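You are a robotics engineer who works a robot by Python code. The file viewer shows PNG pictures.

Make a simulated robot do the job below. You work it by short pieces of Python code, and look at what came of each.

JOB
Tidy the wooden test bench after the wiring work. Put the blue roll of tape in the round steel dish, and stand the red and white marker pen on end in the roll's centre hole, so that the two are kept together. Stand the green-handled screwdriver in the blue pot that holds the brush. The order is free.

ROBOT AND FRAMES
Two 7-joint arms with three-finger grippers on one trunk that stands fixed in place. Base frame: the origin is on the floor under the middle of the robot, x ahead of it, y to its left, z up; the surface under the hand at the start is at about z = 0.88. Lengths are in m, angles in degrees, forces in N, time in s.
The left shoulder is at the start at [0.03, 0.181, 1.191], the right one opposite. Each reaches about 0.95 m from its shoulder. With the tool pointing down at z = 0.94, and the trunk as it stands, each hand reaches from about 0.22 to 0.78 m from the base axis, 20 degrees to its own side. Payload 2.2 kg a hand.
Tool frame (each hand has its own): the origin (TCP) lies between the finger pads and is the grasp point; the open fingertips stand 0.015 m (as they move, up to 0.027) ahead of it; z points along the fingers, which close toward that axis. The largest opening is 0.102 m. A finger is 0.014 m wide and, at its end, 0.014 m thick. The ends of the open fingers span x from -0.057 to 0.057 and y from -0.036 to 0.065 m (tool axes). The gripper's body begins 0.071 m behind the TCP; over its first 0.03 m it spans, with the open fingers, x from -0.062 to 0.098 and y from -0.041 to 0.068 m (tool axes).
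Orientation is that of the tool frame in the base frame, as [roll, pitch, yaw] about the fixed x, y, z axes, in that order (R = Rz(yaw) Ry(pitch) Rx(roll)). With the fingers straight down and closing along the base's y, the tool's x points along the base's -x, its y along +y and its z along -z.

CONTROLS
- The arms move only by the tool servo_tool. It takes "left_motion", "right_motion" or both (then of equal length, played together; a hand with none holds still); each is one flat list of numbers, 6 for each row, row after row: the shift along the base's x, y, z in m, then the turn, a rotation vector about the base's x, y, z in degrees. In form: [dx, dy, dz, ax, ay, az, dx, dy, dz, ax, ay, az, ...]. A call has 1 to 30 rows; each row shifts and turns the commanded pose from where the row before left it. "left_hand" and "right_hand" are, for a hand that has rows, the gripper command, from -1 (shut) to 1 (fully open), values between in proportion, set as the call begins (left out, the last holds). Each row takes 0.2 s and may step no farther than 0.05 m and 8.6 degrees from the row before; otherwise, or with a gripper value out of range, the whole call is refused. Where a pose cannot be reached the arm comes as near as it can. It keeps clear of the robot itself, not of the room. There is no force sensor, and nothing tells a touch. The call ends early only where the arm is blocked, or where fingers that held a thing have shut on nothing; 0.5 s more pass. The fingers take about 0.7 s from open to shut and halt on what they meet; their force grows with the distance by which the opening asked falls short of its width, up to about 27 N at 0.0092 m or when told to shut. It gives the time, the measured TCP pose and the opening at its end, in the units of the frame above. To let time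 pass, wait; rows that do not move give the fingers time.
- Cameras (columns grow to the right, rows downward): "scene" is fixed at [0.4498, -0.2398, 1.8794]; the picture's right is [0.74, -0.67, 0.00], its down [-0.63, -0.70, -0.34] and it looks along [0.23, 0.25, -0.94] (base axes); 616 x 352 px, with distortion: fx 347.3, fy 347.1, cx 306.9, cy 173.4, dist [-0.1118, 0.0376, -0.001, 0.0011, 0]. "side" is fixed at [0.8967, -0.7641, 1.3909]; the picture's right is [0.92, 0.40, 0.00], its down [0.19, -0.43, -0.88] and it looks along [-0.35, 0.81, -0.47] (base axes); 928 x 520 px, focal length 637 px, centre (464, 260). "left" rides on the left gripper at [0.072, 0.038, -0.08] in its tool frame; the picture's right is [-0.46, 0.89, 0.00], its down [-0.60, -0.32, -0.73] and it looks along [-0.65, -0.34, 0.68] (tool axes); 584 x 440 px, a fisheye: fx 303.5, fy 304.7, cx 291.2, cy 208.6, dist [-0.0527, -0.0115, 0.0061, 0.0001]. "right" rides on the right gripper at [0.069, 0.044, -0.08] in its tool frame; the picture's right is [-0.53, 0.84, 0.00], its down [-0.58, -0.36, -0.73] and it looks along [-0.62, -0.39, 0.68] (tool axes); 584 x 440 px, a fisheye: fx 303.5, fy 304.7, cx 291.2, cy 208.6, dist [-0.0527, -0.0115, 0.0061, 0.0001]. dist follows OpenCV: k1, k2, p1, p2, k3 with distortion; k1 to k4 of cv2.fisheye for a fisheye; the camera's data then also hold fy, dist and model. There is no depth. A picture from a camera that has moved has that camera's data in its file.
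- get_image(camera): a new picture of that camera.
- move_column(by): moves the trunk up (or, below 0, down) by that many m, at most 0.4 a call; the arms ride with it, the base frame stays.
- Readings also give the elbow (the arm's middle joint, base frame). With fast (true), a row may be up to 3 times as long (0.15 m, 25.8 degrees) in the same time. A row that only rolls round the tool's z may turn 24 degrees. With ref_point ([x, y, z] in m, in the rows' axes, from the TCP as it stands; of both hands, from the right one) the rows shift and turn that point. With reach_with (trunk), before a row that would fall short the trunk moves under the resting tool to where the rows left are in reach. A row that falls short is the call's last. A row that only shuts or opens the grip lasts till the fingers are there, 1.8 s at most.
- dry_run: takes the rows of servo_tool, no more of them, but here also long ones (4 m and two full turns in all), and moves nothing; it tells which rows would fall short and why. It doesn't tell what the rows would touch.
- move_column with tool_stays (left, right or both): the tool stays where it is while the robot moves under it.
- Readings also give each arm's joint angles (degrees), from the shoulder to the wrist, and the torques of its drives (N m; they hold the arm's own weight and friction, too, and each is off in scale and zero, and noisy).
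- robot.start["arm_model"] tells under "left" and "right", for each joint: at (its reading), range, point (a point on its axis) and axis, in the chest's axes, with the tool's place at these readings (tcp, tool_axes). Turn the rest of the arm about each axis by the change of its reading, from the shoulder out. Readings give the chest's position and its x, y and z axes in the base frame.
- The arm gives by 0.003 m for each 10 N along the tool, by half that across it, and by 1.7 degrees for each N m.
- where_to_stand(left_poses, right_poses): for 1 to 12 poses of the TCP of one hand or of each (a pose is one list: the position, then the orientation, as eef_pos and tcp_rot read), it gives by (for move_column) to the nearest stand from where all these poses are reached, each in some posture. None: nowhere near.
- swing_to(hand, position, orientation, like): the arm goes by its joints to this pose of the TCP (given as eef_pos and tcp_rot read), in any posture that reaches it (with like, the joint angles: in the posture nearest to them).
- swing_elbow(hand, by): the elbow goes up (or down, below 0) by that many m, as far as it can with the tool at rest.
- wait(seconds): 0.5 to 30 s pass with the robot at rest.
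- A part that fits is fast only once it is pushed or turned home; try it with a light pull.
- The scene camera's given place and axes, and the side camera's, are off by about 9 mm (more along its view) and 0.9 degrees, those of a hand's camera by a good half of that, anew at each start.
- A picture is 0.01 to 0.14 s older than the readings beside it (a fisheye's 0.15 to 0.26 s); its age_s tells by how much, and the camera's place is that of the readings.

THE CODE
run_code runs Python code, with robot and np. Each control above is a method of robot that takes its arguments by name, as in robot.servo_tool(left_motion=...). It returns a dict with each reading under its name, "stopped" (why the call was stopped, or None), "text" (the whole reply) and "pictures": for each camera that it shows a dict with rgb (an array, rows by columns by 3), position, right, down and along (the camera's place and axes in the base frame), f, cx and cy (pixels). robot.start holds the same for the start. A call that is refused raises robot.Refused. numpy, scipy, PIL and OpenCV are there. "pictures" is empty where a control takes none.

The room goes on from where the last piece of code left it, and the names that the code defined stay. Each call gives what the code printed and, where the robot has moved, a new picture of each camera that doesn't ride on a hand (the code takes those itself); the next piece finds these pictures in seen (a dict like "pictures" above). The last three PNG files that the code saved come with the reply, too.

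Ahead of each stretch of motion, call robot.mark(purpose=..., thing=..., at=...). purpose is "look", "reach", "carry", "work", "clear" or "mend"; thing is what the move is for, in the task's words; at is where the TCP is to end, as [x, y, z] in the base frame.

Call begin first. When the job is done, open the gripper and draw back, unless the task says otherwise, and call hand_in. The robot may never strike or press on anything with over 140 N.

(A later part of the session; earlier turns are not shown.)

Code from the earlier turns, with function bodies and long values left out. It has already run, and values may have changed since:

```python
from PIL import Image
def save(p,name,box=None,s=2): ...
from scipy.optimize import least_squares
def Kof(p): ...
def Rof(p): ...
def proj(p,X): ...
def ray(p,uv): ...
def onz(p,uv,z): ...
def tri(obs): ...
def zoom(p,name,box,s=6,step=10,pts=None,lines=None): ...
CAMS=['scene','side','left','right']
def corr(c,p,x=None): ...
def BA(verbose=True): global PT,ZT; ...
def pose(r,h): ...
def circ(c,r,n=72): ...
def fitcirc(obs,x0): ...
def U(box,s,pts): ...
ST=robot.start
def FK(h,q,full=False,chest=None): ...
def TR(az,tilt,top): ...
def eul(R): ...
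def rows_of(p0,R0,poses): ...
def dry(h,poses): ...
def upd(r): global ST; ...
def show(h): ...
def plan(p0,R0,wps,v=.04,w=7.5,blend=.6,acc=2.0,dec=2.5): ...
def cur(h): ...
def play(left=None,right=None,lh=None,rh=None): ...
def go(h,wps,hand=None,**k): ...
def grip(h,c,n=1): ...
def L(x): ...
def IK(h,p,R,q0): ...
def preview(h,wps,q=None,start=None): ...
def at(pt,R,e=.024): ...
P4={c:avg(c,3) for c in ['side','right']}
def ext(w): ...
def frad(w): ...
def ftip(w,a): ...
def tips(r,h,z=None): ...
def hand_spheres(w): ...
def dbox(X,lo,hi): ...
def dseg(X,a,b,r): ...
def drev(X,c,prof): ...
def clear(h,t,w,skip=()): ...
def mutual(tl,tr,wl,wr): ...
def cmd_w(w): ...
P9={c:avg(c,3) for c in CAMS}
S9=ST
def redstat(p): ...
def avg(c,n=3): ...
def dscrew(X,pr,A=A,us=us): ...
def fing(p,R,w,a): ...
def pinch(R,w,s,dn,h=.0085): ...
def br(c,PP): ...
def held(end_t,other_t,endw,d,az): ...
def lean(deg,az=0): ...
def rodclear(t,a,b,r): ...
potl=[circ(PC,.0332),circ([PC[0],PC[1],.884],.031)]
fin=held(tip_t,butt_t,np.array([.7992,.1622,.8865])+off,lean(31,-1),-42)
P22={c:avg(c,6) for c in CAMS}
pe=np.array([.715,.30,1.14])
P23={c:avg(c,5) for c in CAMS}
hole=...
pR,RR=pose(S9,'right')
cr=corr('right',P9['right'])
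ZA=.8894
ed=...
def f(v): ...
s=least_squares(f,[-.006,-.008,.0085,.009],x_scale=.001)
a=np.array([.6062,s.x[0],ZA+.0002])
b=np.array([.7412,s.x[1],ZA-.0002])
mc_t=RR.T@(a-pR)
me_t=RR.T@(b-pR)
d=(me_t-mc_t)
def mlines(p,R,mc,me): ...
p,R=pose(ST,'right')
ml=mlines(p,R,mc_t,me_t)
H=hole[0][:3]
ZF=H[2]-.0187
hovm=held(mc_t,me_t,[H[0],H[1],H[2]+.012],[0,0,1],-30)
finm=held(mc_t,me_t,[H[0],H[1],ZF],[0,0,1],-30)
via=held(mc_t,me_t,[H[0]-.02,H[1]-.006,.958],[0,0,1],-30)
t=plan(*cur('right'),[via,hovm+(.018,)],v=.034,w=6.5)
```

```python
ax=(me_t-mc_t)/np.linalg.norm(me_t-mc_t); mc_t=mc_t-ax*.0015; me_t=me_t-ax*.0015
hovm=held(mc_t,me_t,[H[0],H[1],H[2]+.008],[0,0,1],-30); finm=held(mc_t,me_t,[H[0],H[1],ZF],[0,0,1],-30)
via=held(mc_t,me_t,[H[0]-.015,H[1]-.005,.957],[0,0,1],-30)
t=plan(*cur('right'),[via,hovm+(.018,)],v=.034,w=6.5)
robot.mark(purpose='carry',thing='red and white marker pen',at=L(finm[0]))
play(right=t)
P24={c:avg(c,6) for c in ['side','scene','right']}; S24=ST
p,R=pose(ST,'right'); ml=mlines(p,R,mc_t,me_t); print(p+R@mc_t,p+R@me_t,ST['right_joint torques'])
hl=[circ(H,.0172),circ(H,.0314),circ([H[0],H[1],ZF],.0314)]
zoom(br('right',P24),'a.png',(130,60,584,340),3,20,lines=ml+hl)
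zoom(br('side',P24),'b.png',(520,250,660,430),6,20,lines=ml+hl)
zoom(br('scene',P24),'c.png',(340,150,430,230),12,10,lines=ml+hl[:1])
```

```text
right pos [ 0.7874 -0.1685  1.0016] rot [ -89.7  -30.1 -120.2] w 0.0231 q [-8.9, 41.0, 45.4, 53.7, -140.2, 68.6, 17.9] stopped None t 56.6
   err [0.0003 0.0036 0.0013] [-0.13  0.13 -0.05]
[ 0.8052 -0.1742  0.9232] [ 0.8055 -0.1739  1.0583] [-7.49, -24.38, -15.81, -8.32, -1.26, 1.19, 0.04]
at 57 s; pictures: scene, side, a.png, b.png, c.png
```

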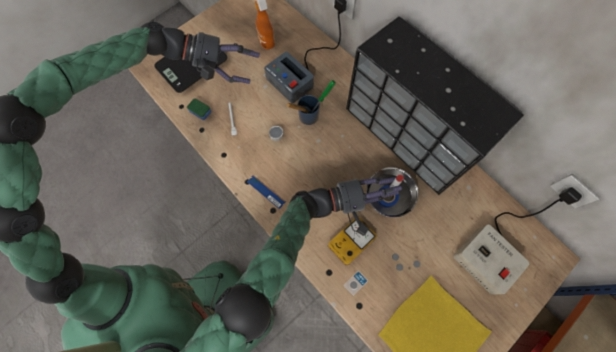

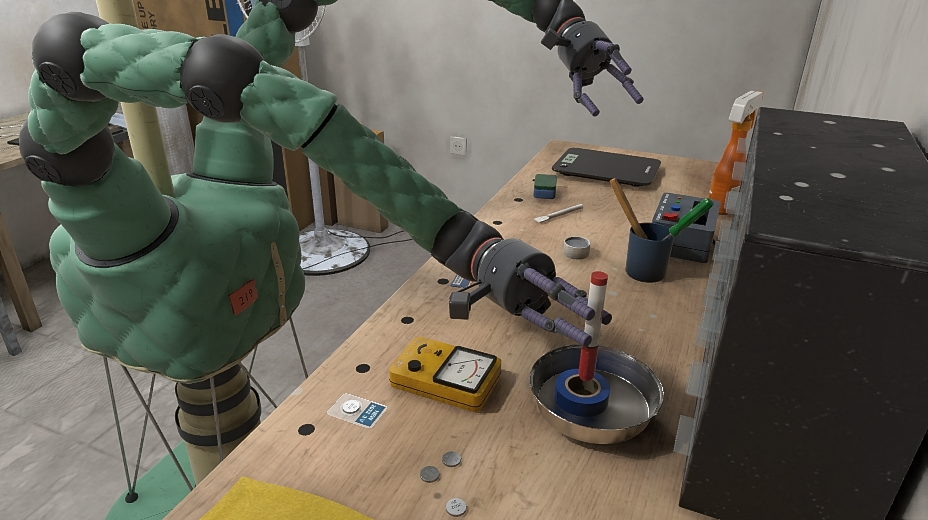

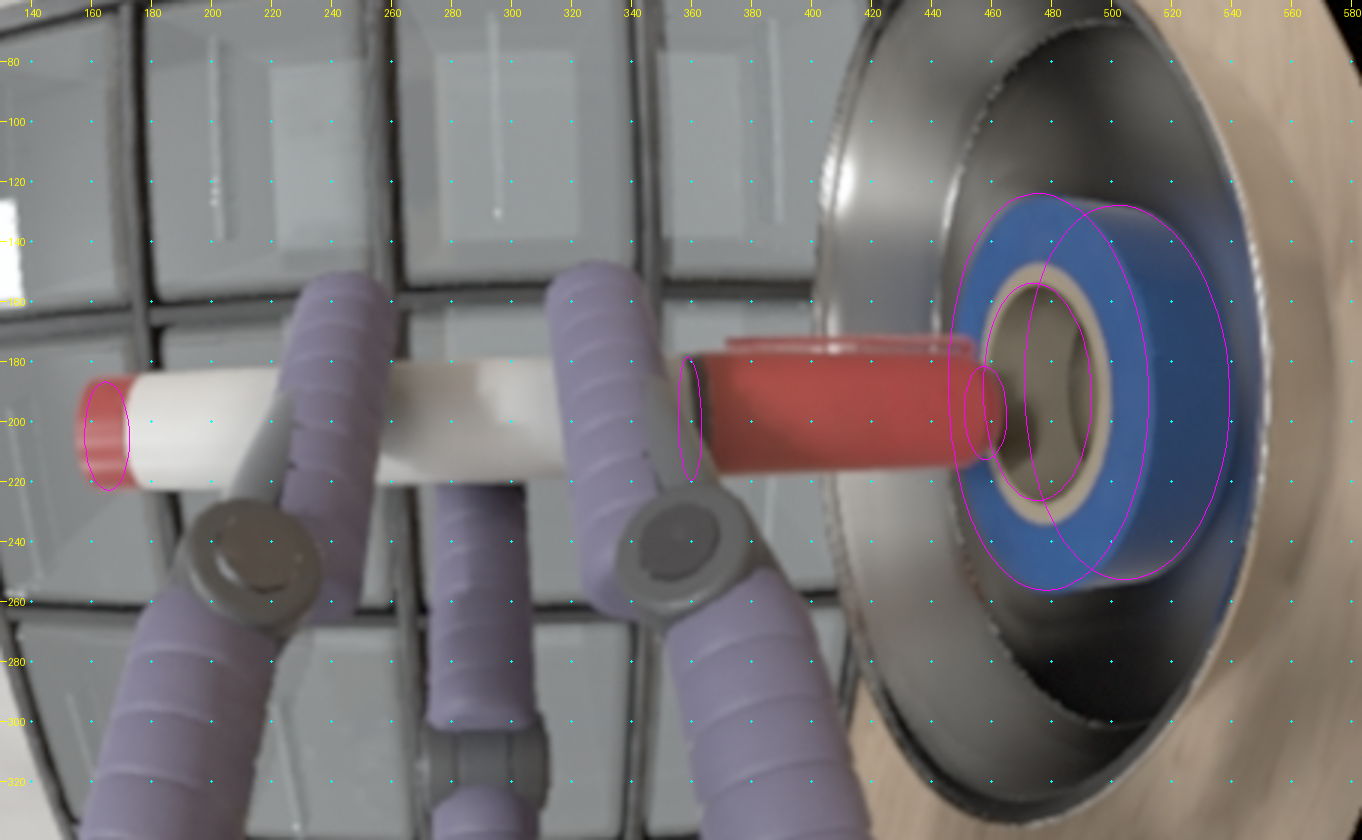

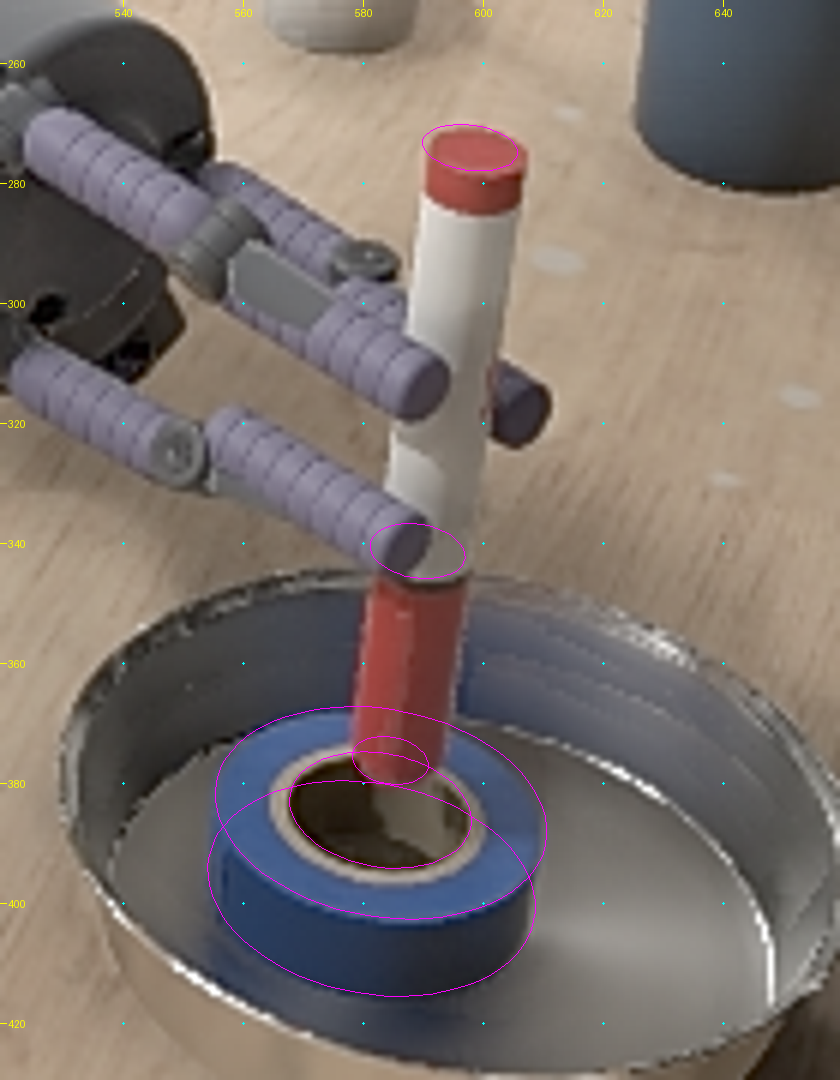

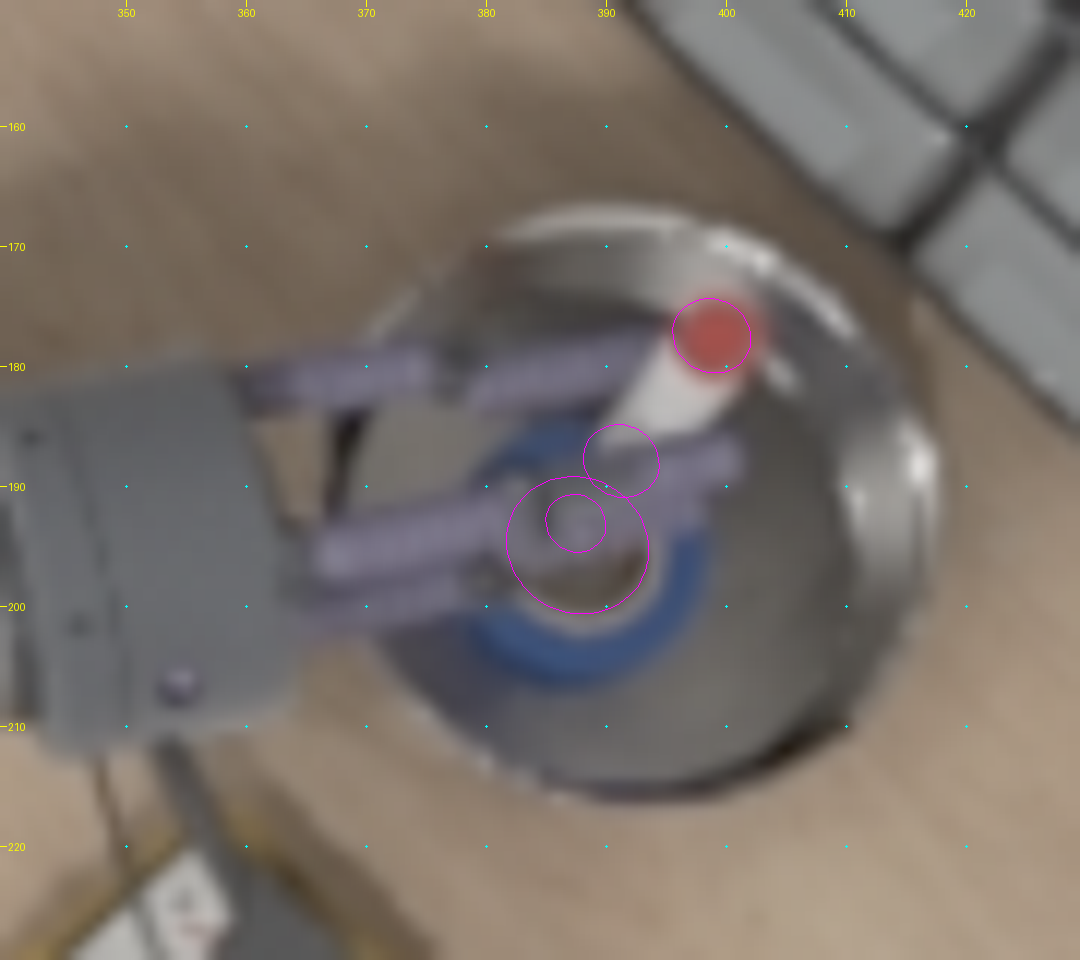

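```python
p,R=cur('right')
go('right',[(p+[-.0002,-.0027,-.010],R),(p+[-.0002,-.0027,-.0295],R)],v=.008,acc=1.2,dec=3)
P25={c:avg(c,6) for c in ['side','scene','right']}; S25=ST
p,R=pose(ST,'right'); ml=mlines(p,R,mc_t,me_t); print(p+R@mc_t,p+R@me_t,ST['right_joint torques'])
zoom(br('right',P25),'a.png',(130,60,584,340),3,20,lines=ml+hl)
zoom(br('side',P25),'b.png',(520,250,660,430),6,20,lines=ml+hl[:1])
```

```text
right pos [ 0.7862 -0.1735  0.9719] rot [ -89.7  -30.1 -120.2] w 0.0231 q [-7.5, 44.0, 45.8, 52.1, -142.0, 69.5, 19.9] stopped None t 58.1
   err [-0.0007  0.0013  0.0011] [-0.13  0.13 -0.05]
[ 0.804  -0.1792  0.8935] [ 0.8043 -0.1789  1.0286] [-8.37, -23.86, -15.73, -8.15, -1.04, 1.34, -0.05]
at 58 s; pictures: scene, side, a.png, b.png
```

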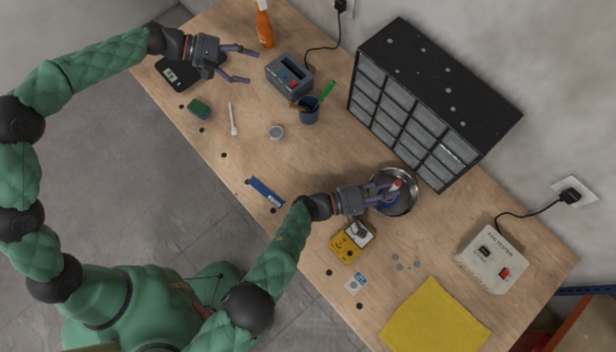

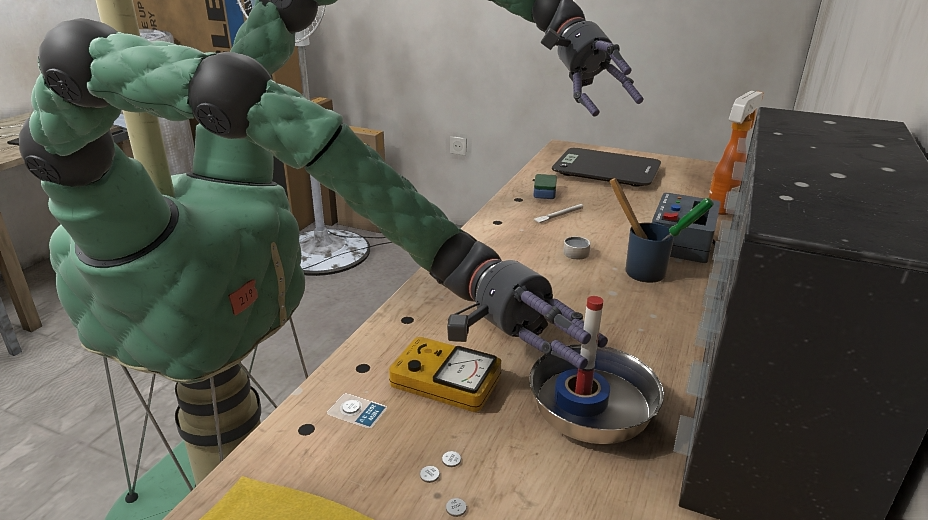

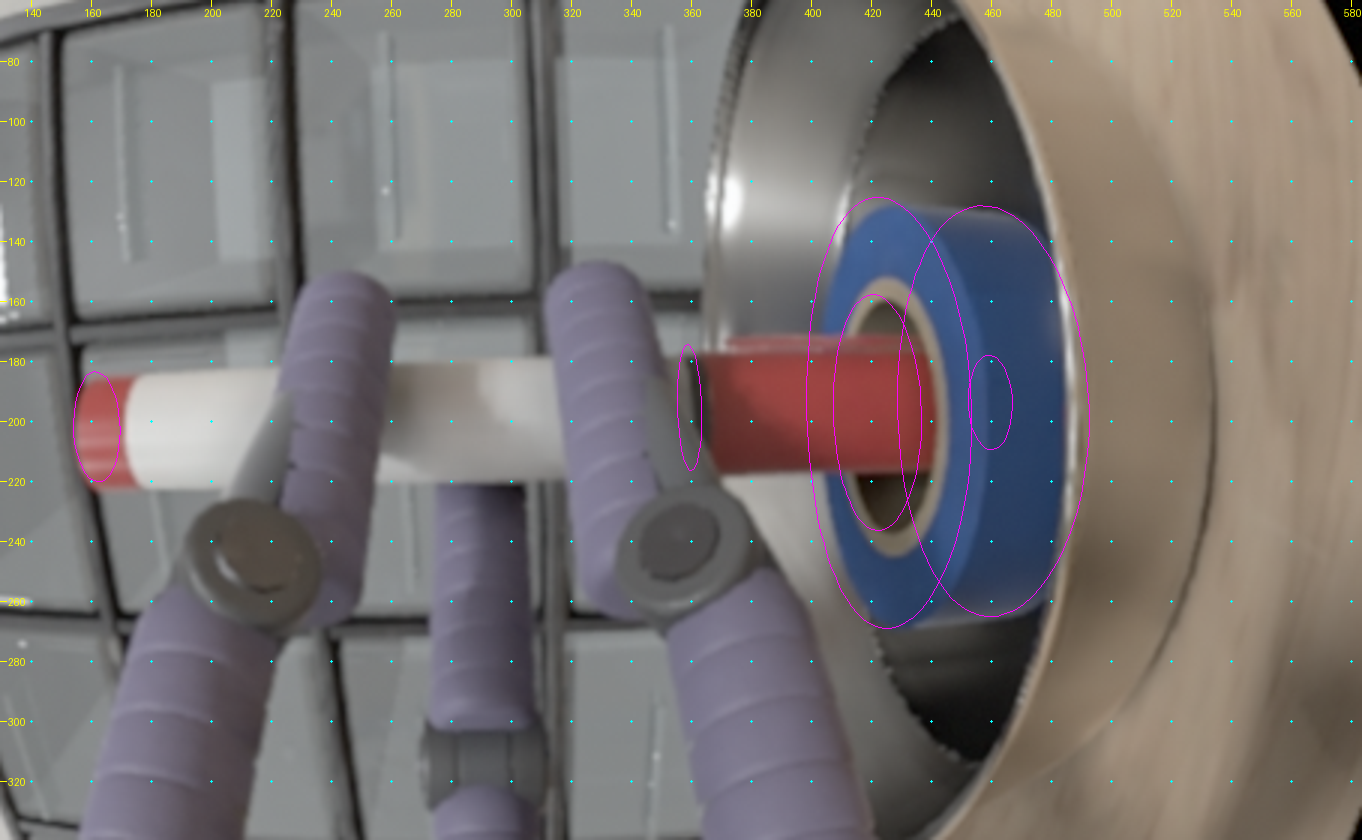

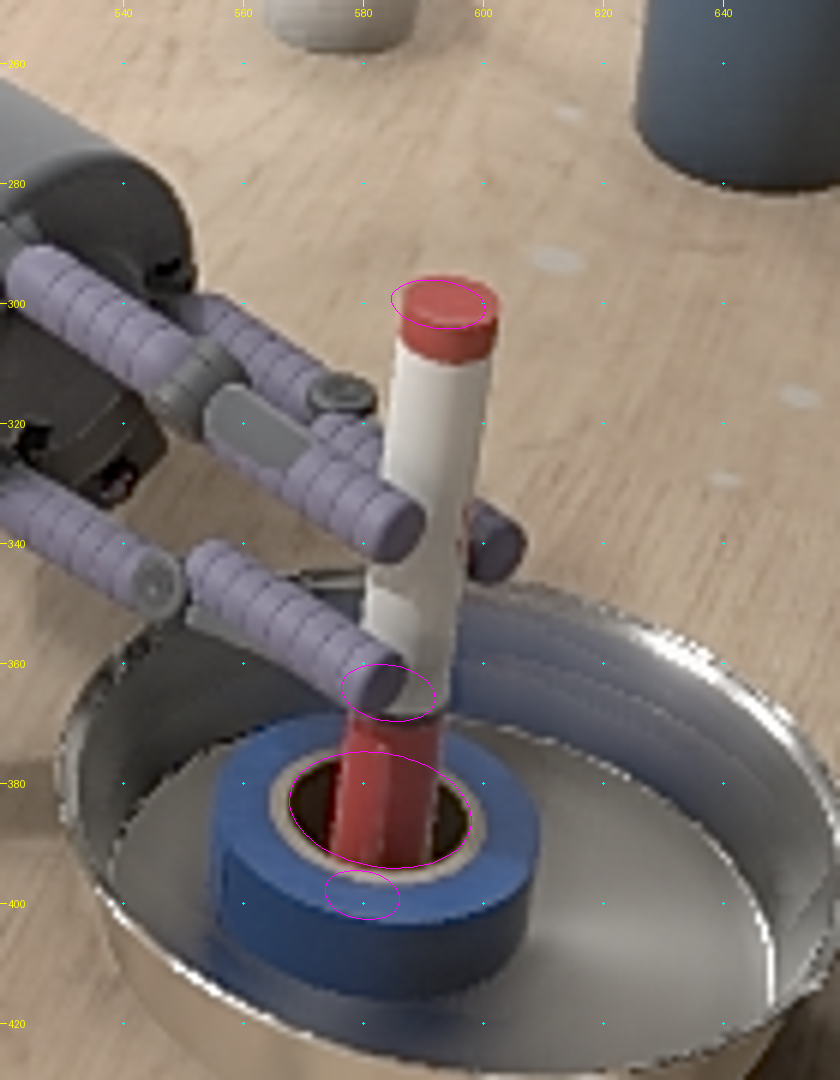

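```python
p,R=cur('right')
play(right=[(p+[0,0,-.0016],R)])
P26={c:avg(c,6) for c in ['side','right']}; S26=ST
print(S24['right_joint torques'],S25['right_joint torques'],ST['right_joint torques'],sep='\n')
a=zoom(br('right',P25),None,(340,110,500,290),4,20); b=zoom(br('right',P26),None,(340,110,500,290),4,20)
im=Image.new('RGB',(a.width*2,a.height)); im.paste(a,(0,0)); im.paste(b,(a.width,0)); im.save('a.png')
zoom(br('side',P26),'b.png',(520,250,660,430),6,20,lines=ml+hl[:1])
```

```text
right pos [ 0.7889 -0.1727  0.9721] rot [ -89.6  -30.1 -120.3] w 0.0231 q [-7.5, 44.3, 45.7, 52.0, -142.0, 69.6, 19.8] stopped None t 58.6
   err [0.002  0.0021 0.0029] [-0.17  0.05 -0.1 ]
[-7.49, -24.38, -15.81, -8.32, -1.26, 1.19, 0.04]
[-8.37, -23.86, -15.73, -8.15, -1.04, 1.34, -0.05]
[-7.94, -22.91, -14.53, -7.8, -0.94, 1.04, 0.11]
at 59 s; pictures: scene, side, a.png, b.png
```

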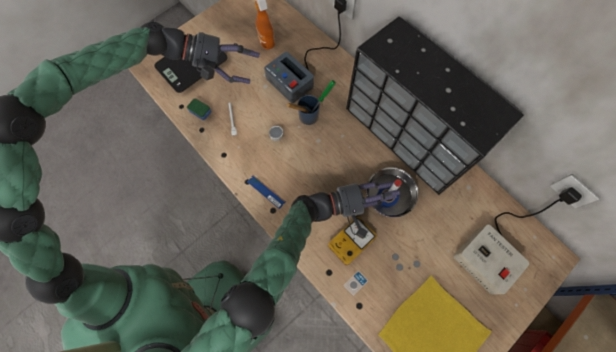

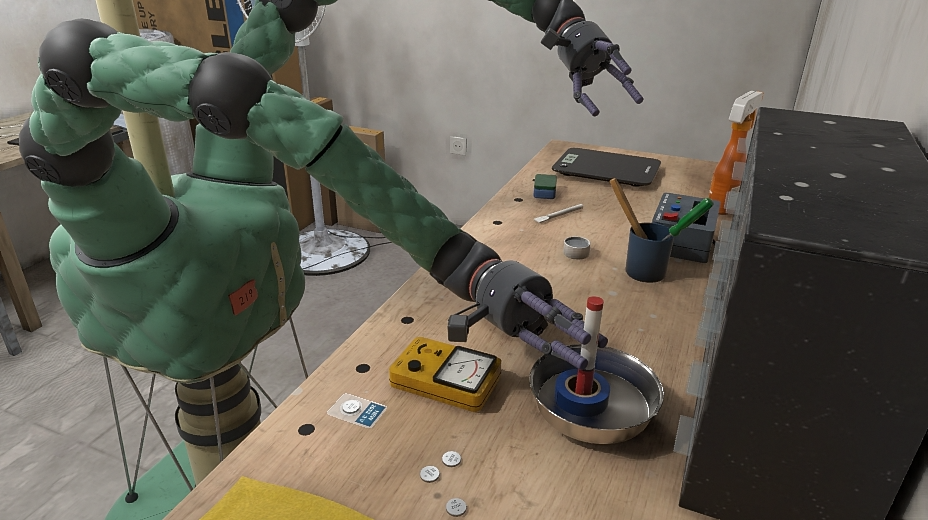

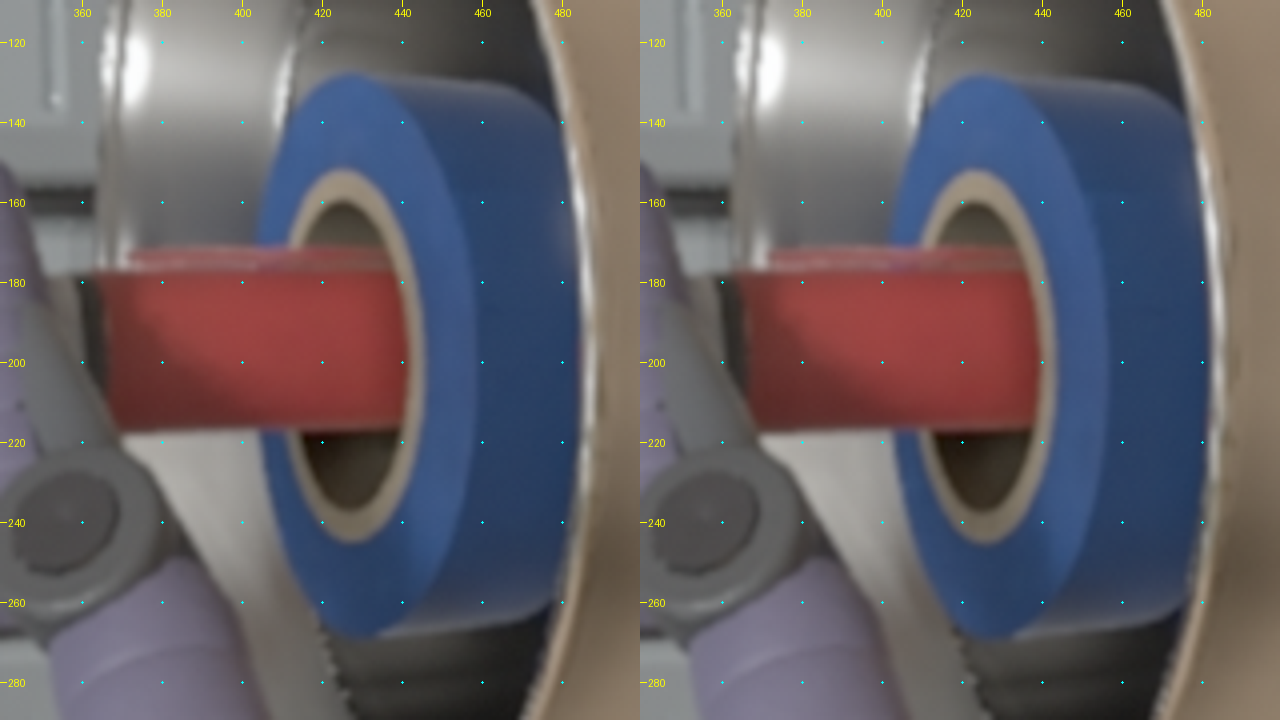

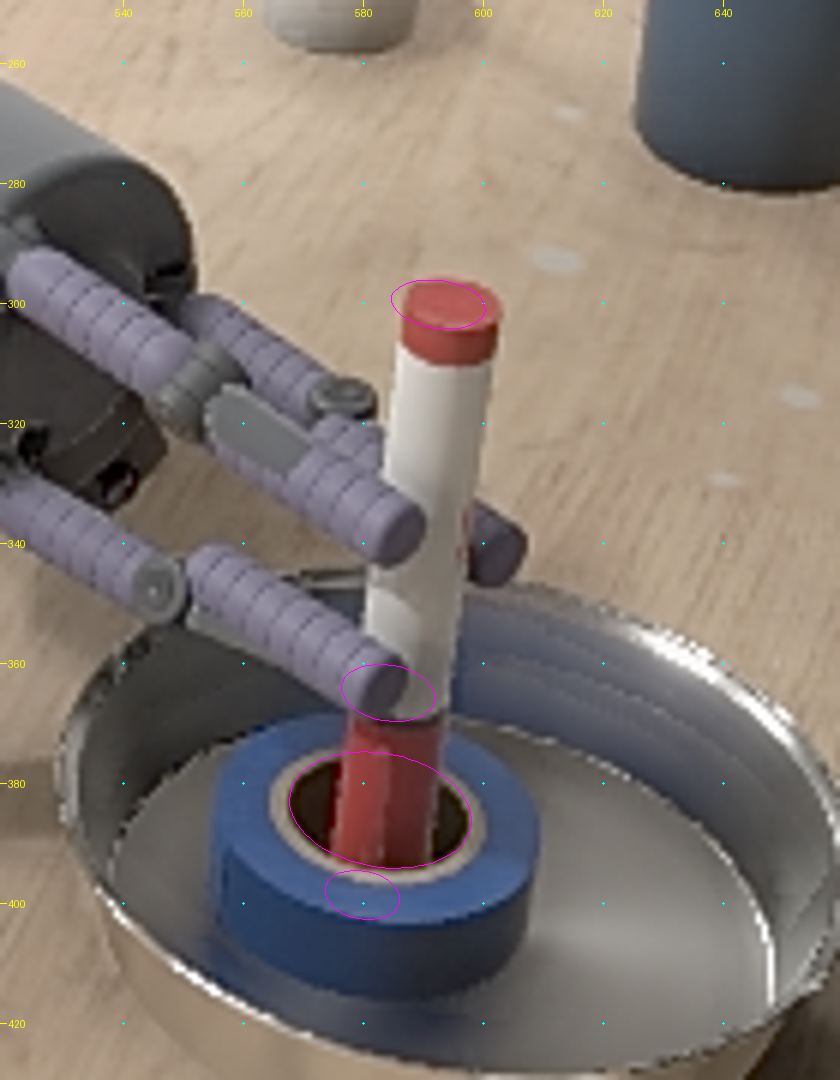

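```python
robot.mark(purpose='clear',thing='red and white marker pen',at=L(cur('right')[0]))
grip('right',cmd_w(.048))
P27={c:avg(c,6) for c in ['side','right']}; S27=ST; print(ST['time'])
zoom(br('right',P27),'a.png',(130,60,584,340),3,20)
zoom(br('side',P27),'b.png',(520,250,660,430),6,20,lines=ml+hl[:1])
```

```text
right pos [ 0.7876 -0.1746  0.9696] rot [ -89.6  -30.1 -120.3] w 0.0473 q [-7.4, 44.4, 45.7, 51.9, -142.1, 69.6, 19.9] stopped None t 59.4
   err [0.0007 0.0002 0.0004] [-0.17  0.05 -0.1 ]
59.4
at 59 s; pictures: scene, side, a.png, b.png
```

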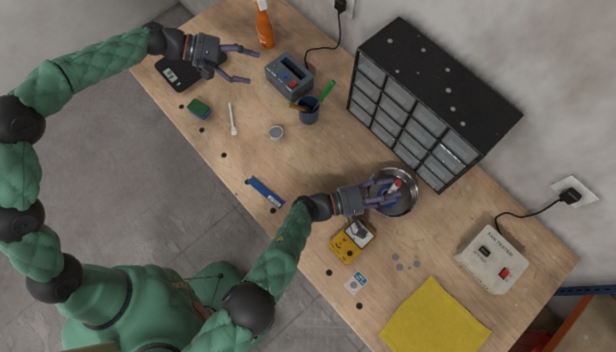

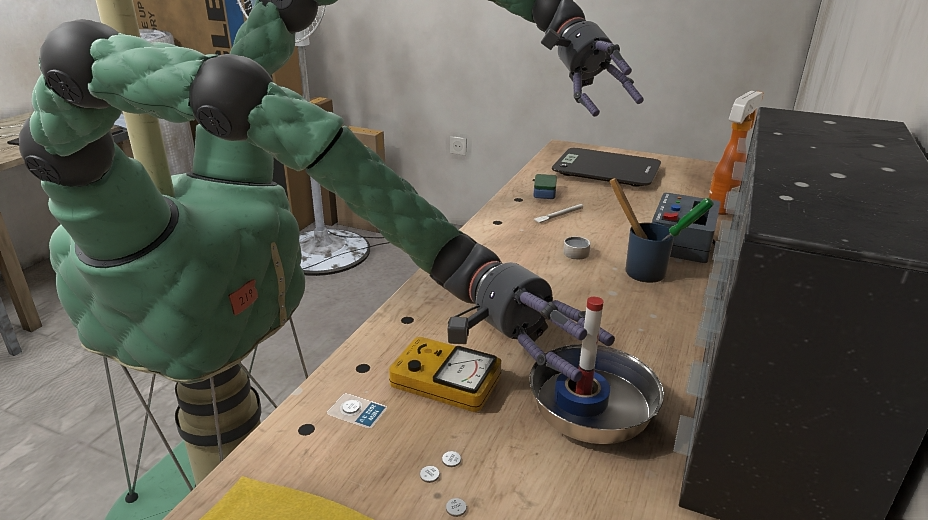

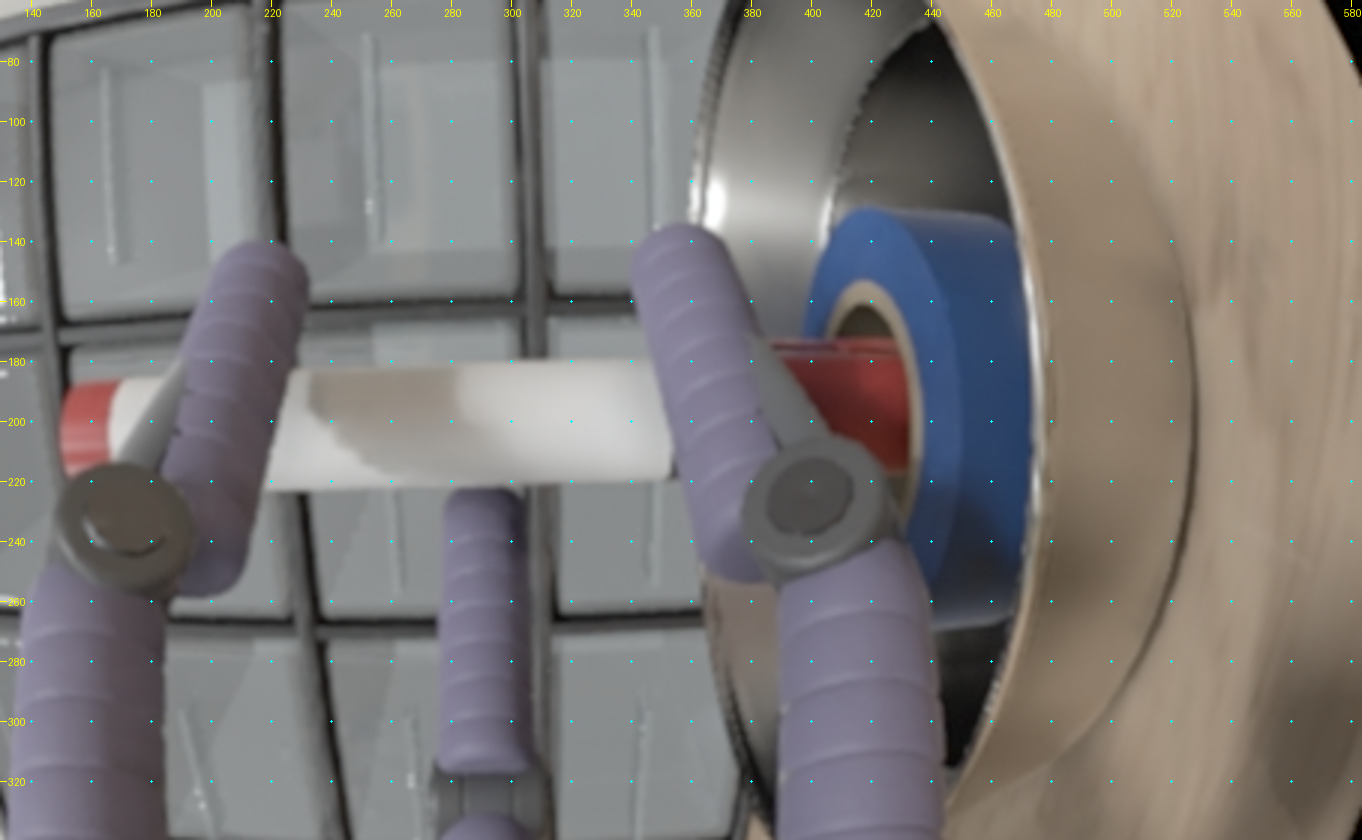

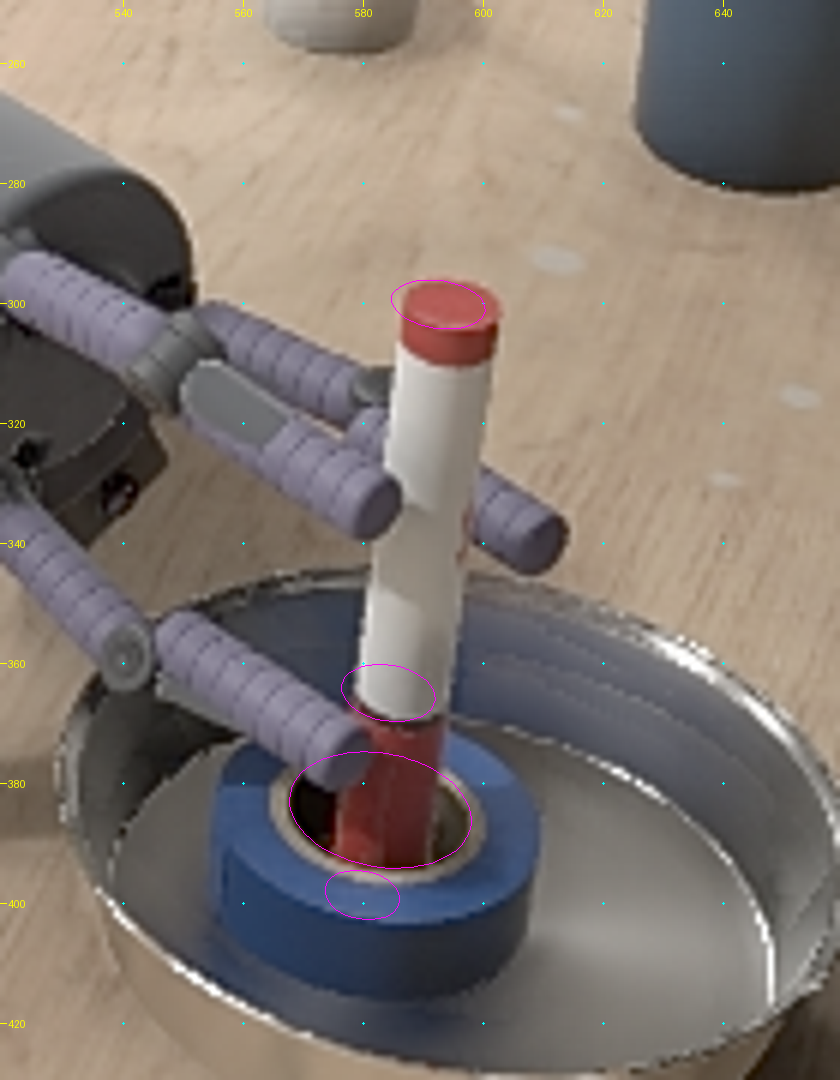

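```python
p,R=cur('right'); side=R@np.array([np.cos(np.radians(30)),np.sin(np.radians(30)),0])
p1=p-R[:,2]*.04+side*.004+[0,0,.036]; p2=p-R[:,2]*.125+[0,0,.135]; R2=TR(-32,78,300)
ta=plan(p,R,[(p1,R)],v=.018,acc=2,dec=0); tb_=plan(p1,R,[(p2,R2)],v=.035,acc=1)
clear('right',ta,.048); clear('right',tb_,.1); d=dry('right',ta+tb_); print(d)
if 'every row' in d:
    robot.mark(purpose='clear',thing='red and white marker pen',at=L(p2))
    r=play(right=ta)
    if r['stopped'] is None: play(right=tb_,rh=1)
    Pa=avg('side',3); robot.wait(seconds=2)
    P28={c:avg(c,4) for c in CAMS}
    zoom(br('side',P28),'a.png',(500,160,740,460),4,20,lines=potl+hl[:1])
    zoom(P28['scene'],'b.png',(140,0,540,320),3,40)
    print(np.abs(Pa['rgb']-P28['side']['rgb'])[170:420,560:720].max())
    im=Image.new('RGB',(1280,520)); im.paste(zoom(br('side',P23),None,(580,160,740,290),4,20),(0,0)); im.paste(zoom(br('side',P28),None,(580,160,740,290),4,20),(640,0)); im.save('c.png')
```

```text
right {'table': (0.0274, 'box', 0), 'dish': (0.0088, 'p90', 0), 'tester': (0.0225, 'body', 0)}
right {'dish': (0.0355, 'f90', 0), 'tester': (0.0377, 'k90', 0)}
every row is in reach
right pos [ 0.7506 -0.1583  1.0052] rot [ -89.7  -30.1 -120.2] w 0.0473 q [-10.9, 34.8, 49.8, 60.0, -139.3, 72.8, 19.9] stopped None t 60.8
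   err [ 0.0004 -0.      0.0002] [-0.13  0.13 -0.05]
right pos [ 0.6784 -0.1112  1.1019] rot [-103.6  -29.5 -115.2] w 0.0999 q [-23.3, 16.5, 47.6, 74.5, -115.5, 68.2, 6.3] stopped None t 62.3
   err [-0.0002  0.0011 -0.0016] [-0.27 -0.06  0.05]
22.33333333333333
at 64 s; pictures: scene, side, a.png, b.png, c.png
```

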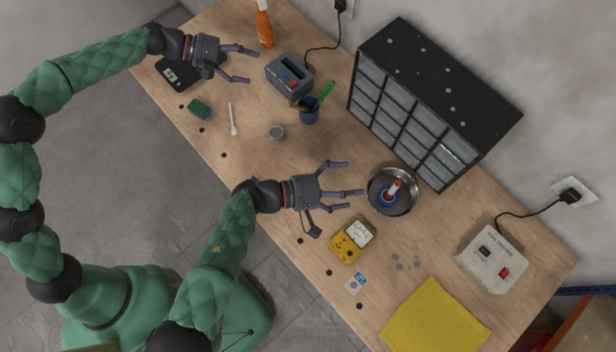

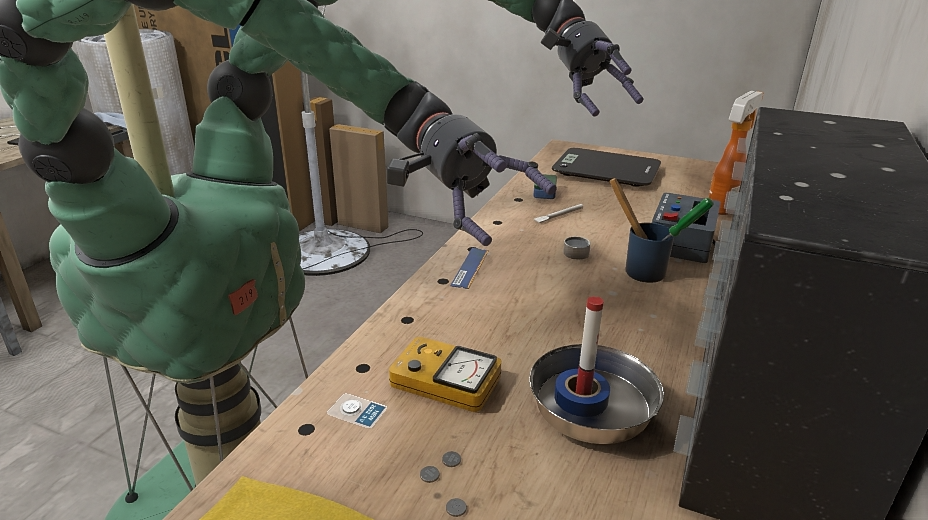

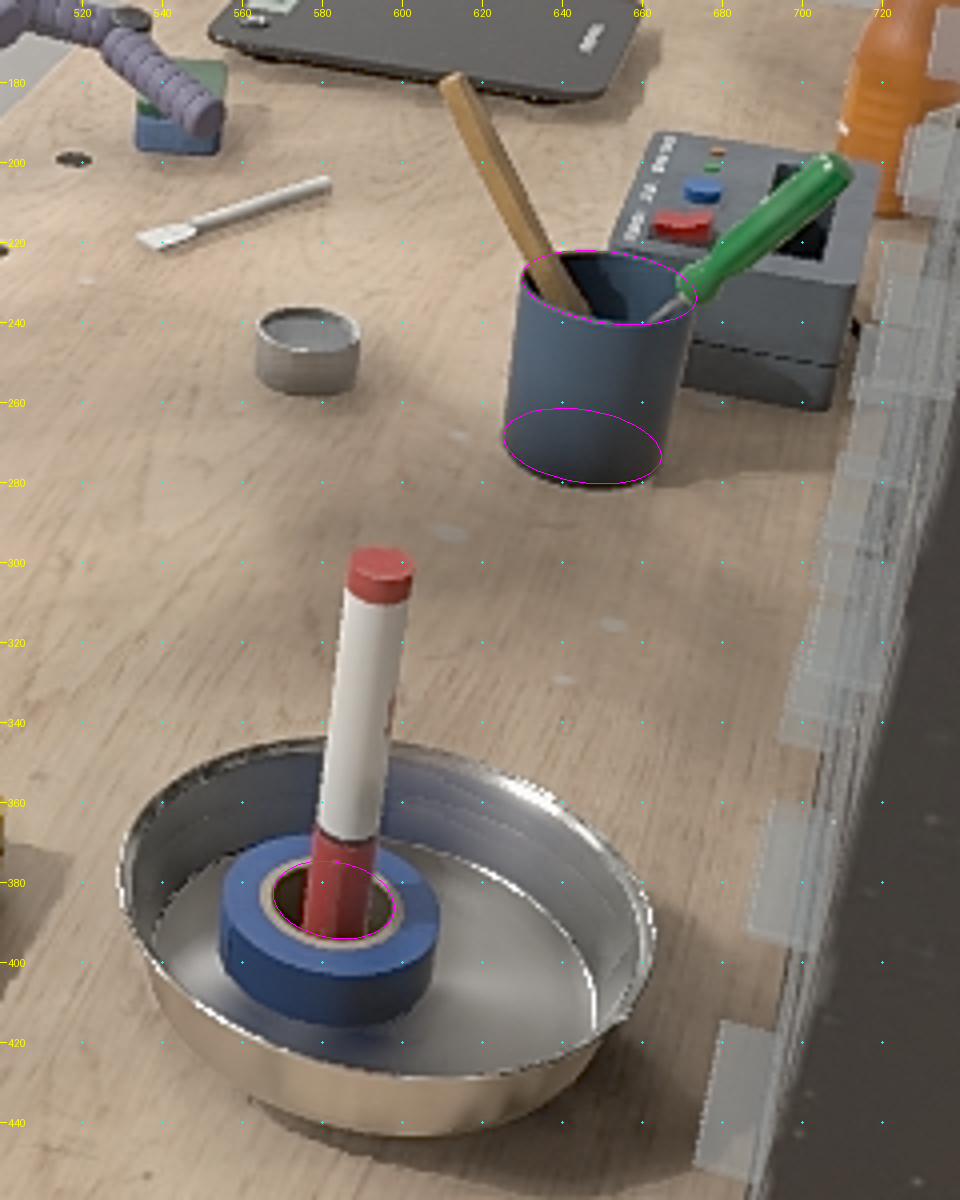

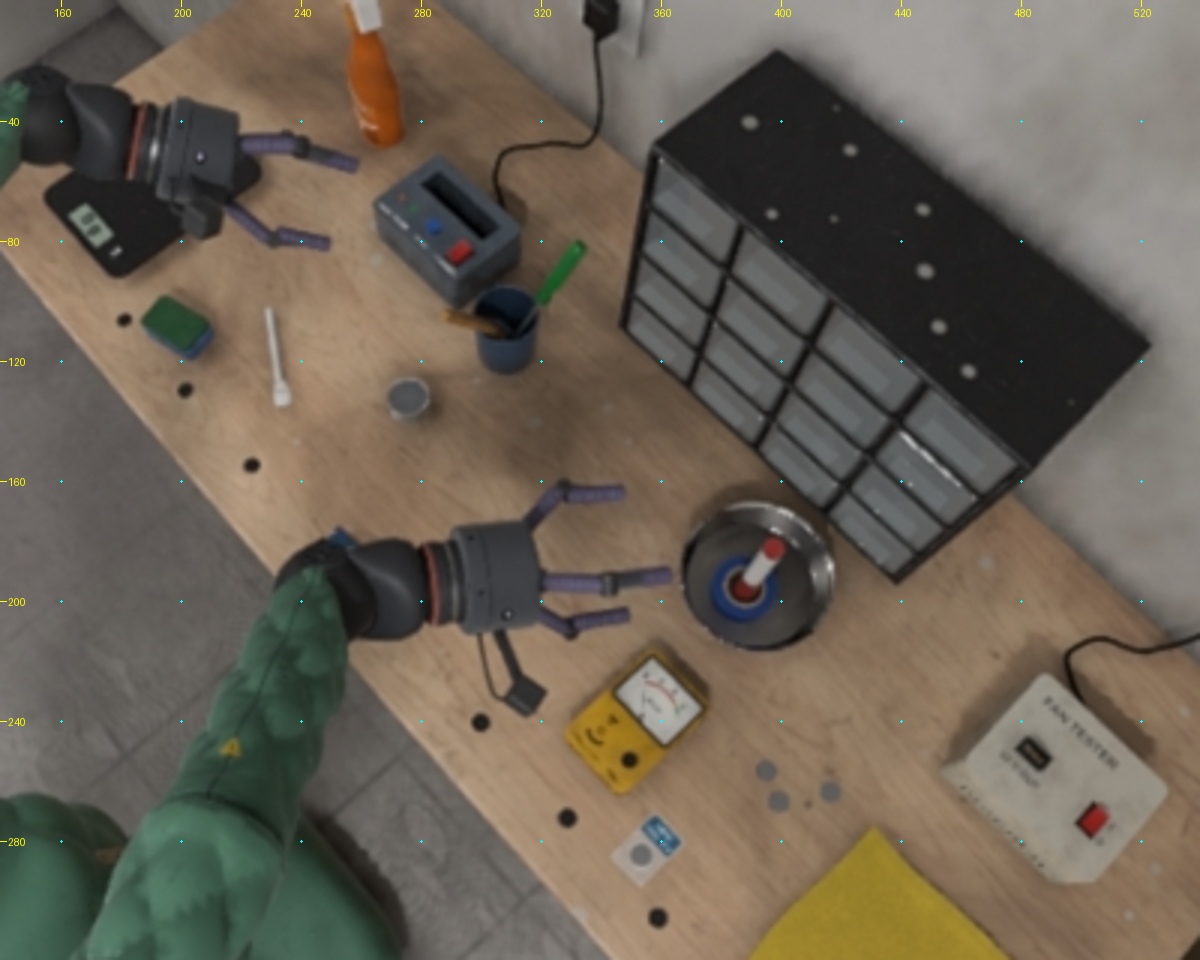

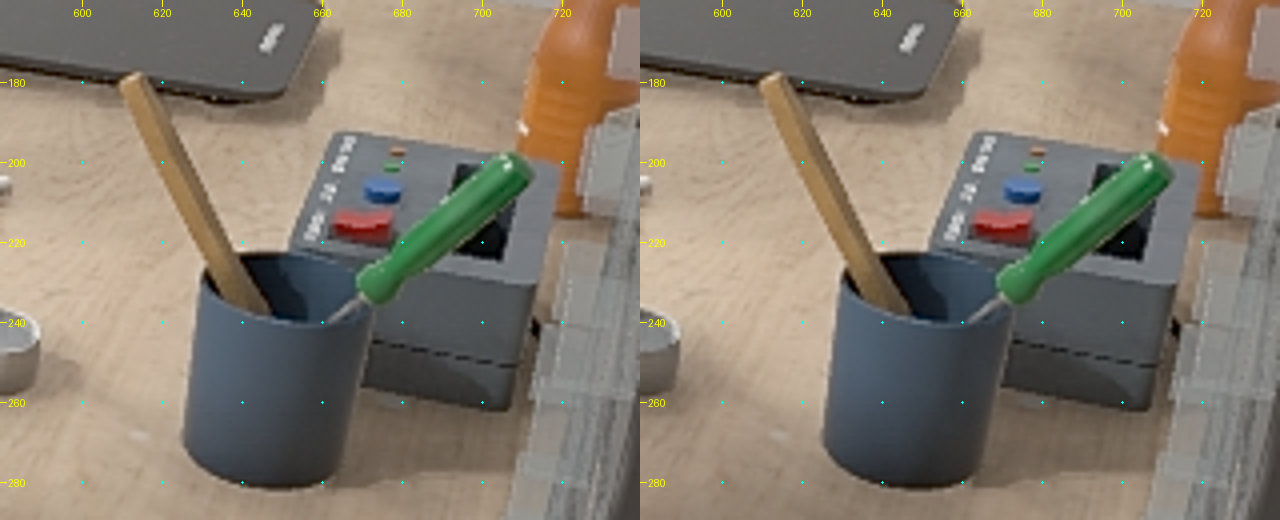

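```python
cs,cc,cl=[corr(c,P28[c]) for c in('side','scene','left')]
b,e=tri([(cs,np.array([709,200.8])),(cc,np.array([333.5,80.3]))]); c,e2=tri([(cs,np.array([673.7,230.3])),(cc,np.array([320.2,99]))])
d=(b-c)/np.linalg.norm(b-c); print(b,c,e,e2,'lean',np.degrees(np.arccos(d[2])),'tip',c-d*.105)
print('brush',tri([(cs,np.array([612.3,179])),(cc,np.array([289,104.4]))])[0]-PT['brush'])
zoom(br('left',P28),'a.png',(0,0,584,440),2,40,pts=[b,c,c-d*.105])
```

```text
[0.8949 0.1554 1.0305] [0.8525 0.1622 0.9709] [array([ 1. , -0.5]), array([-0.3,  0.5])] [array([-0.3,  0.1]), array([ 0.1, -0.1])] lean 35.75199269344304 tip [0.792  0.172  0.8857]
brush [0.0029 0.0016 0.0049]
at 64 s; pictures: a.png
```

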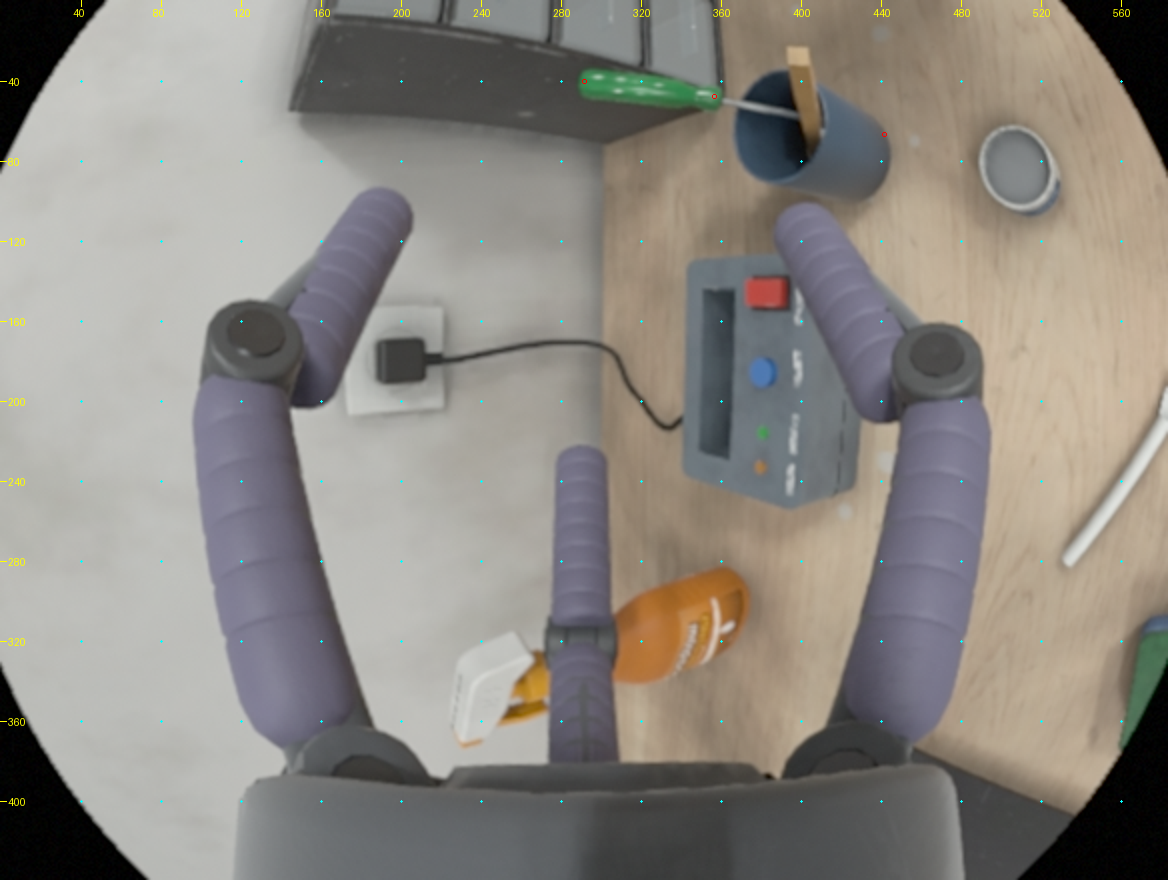

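Request:
hand_in()

```text
Handed in.
```

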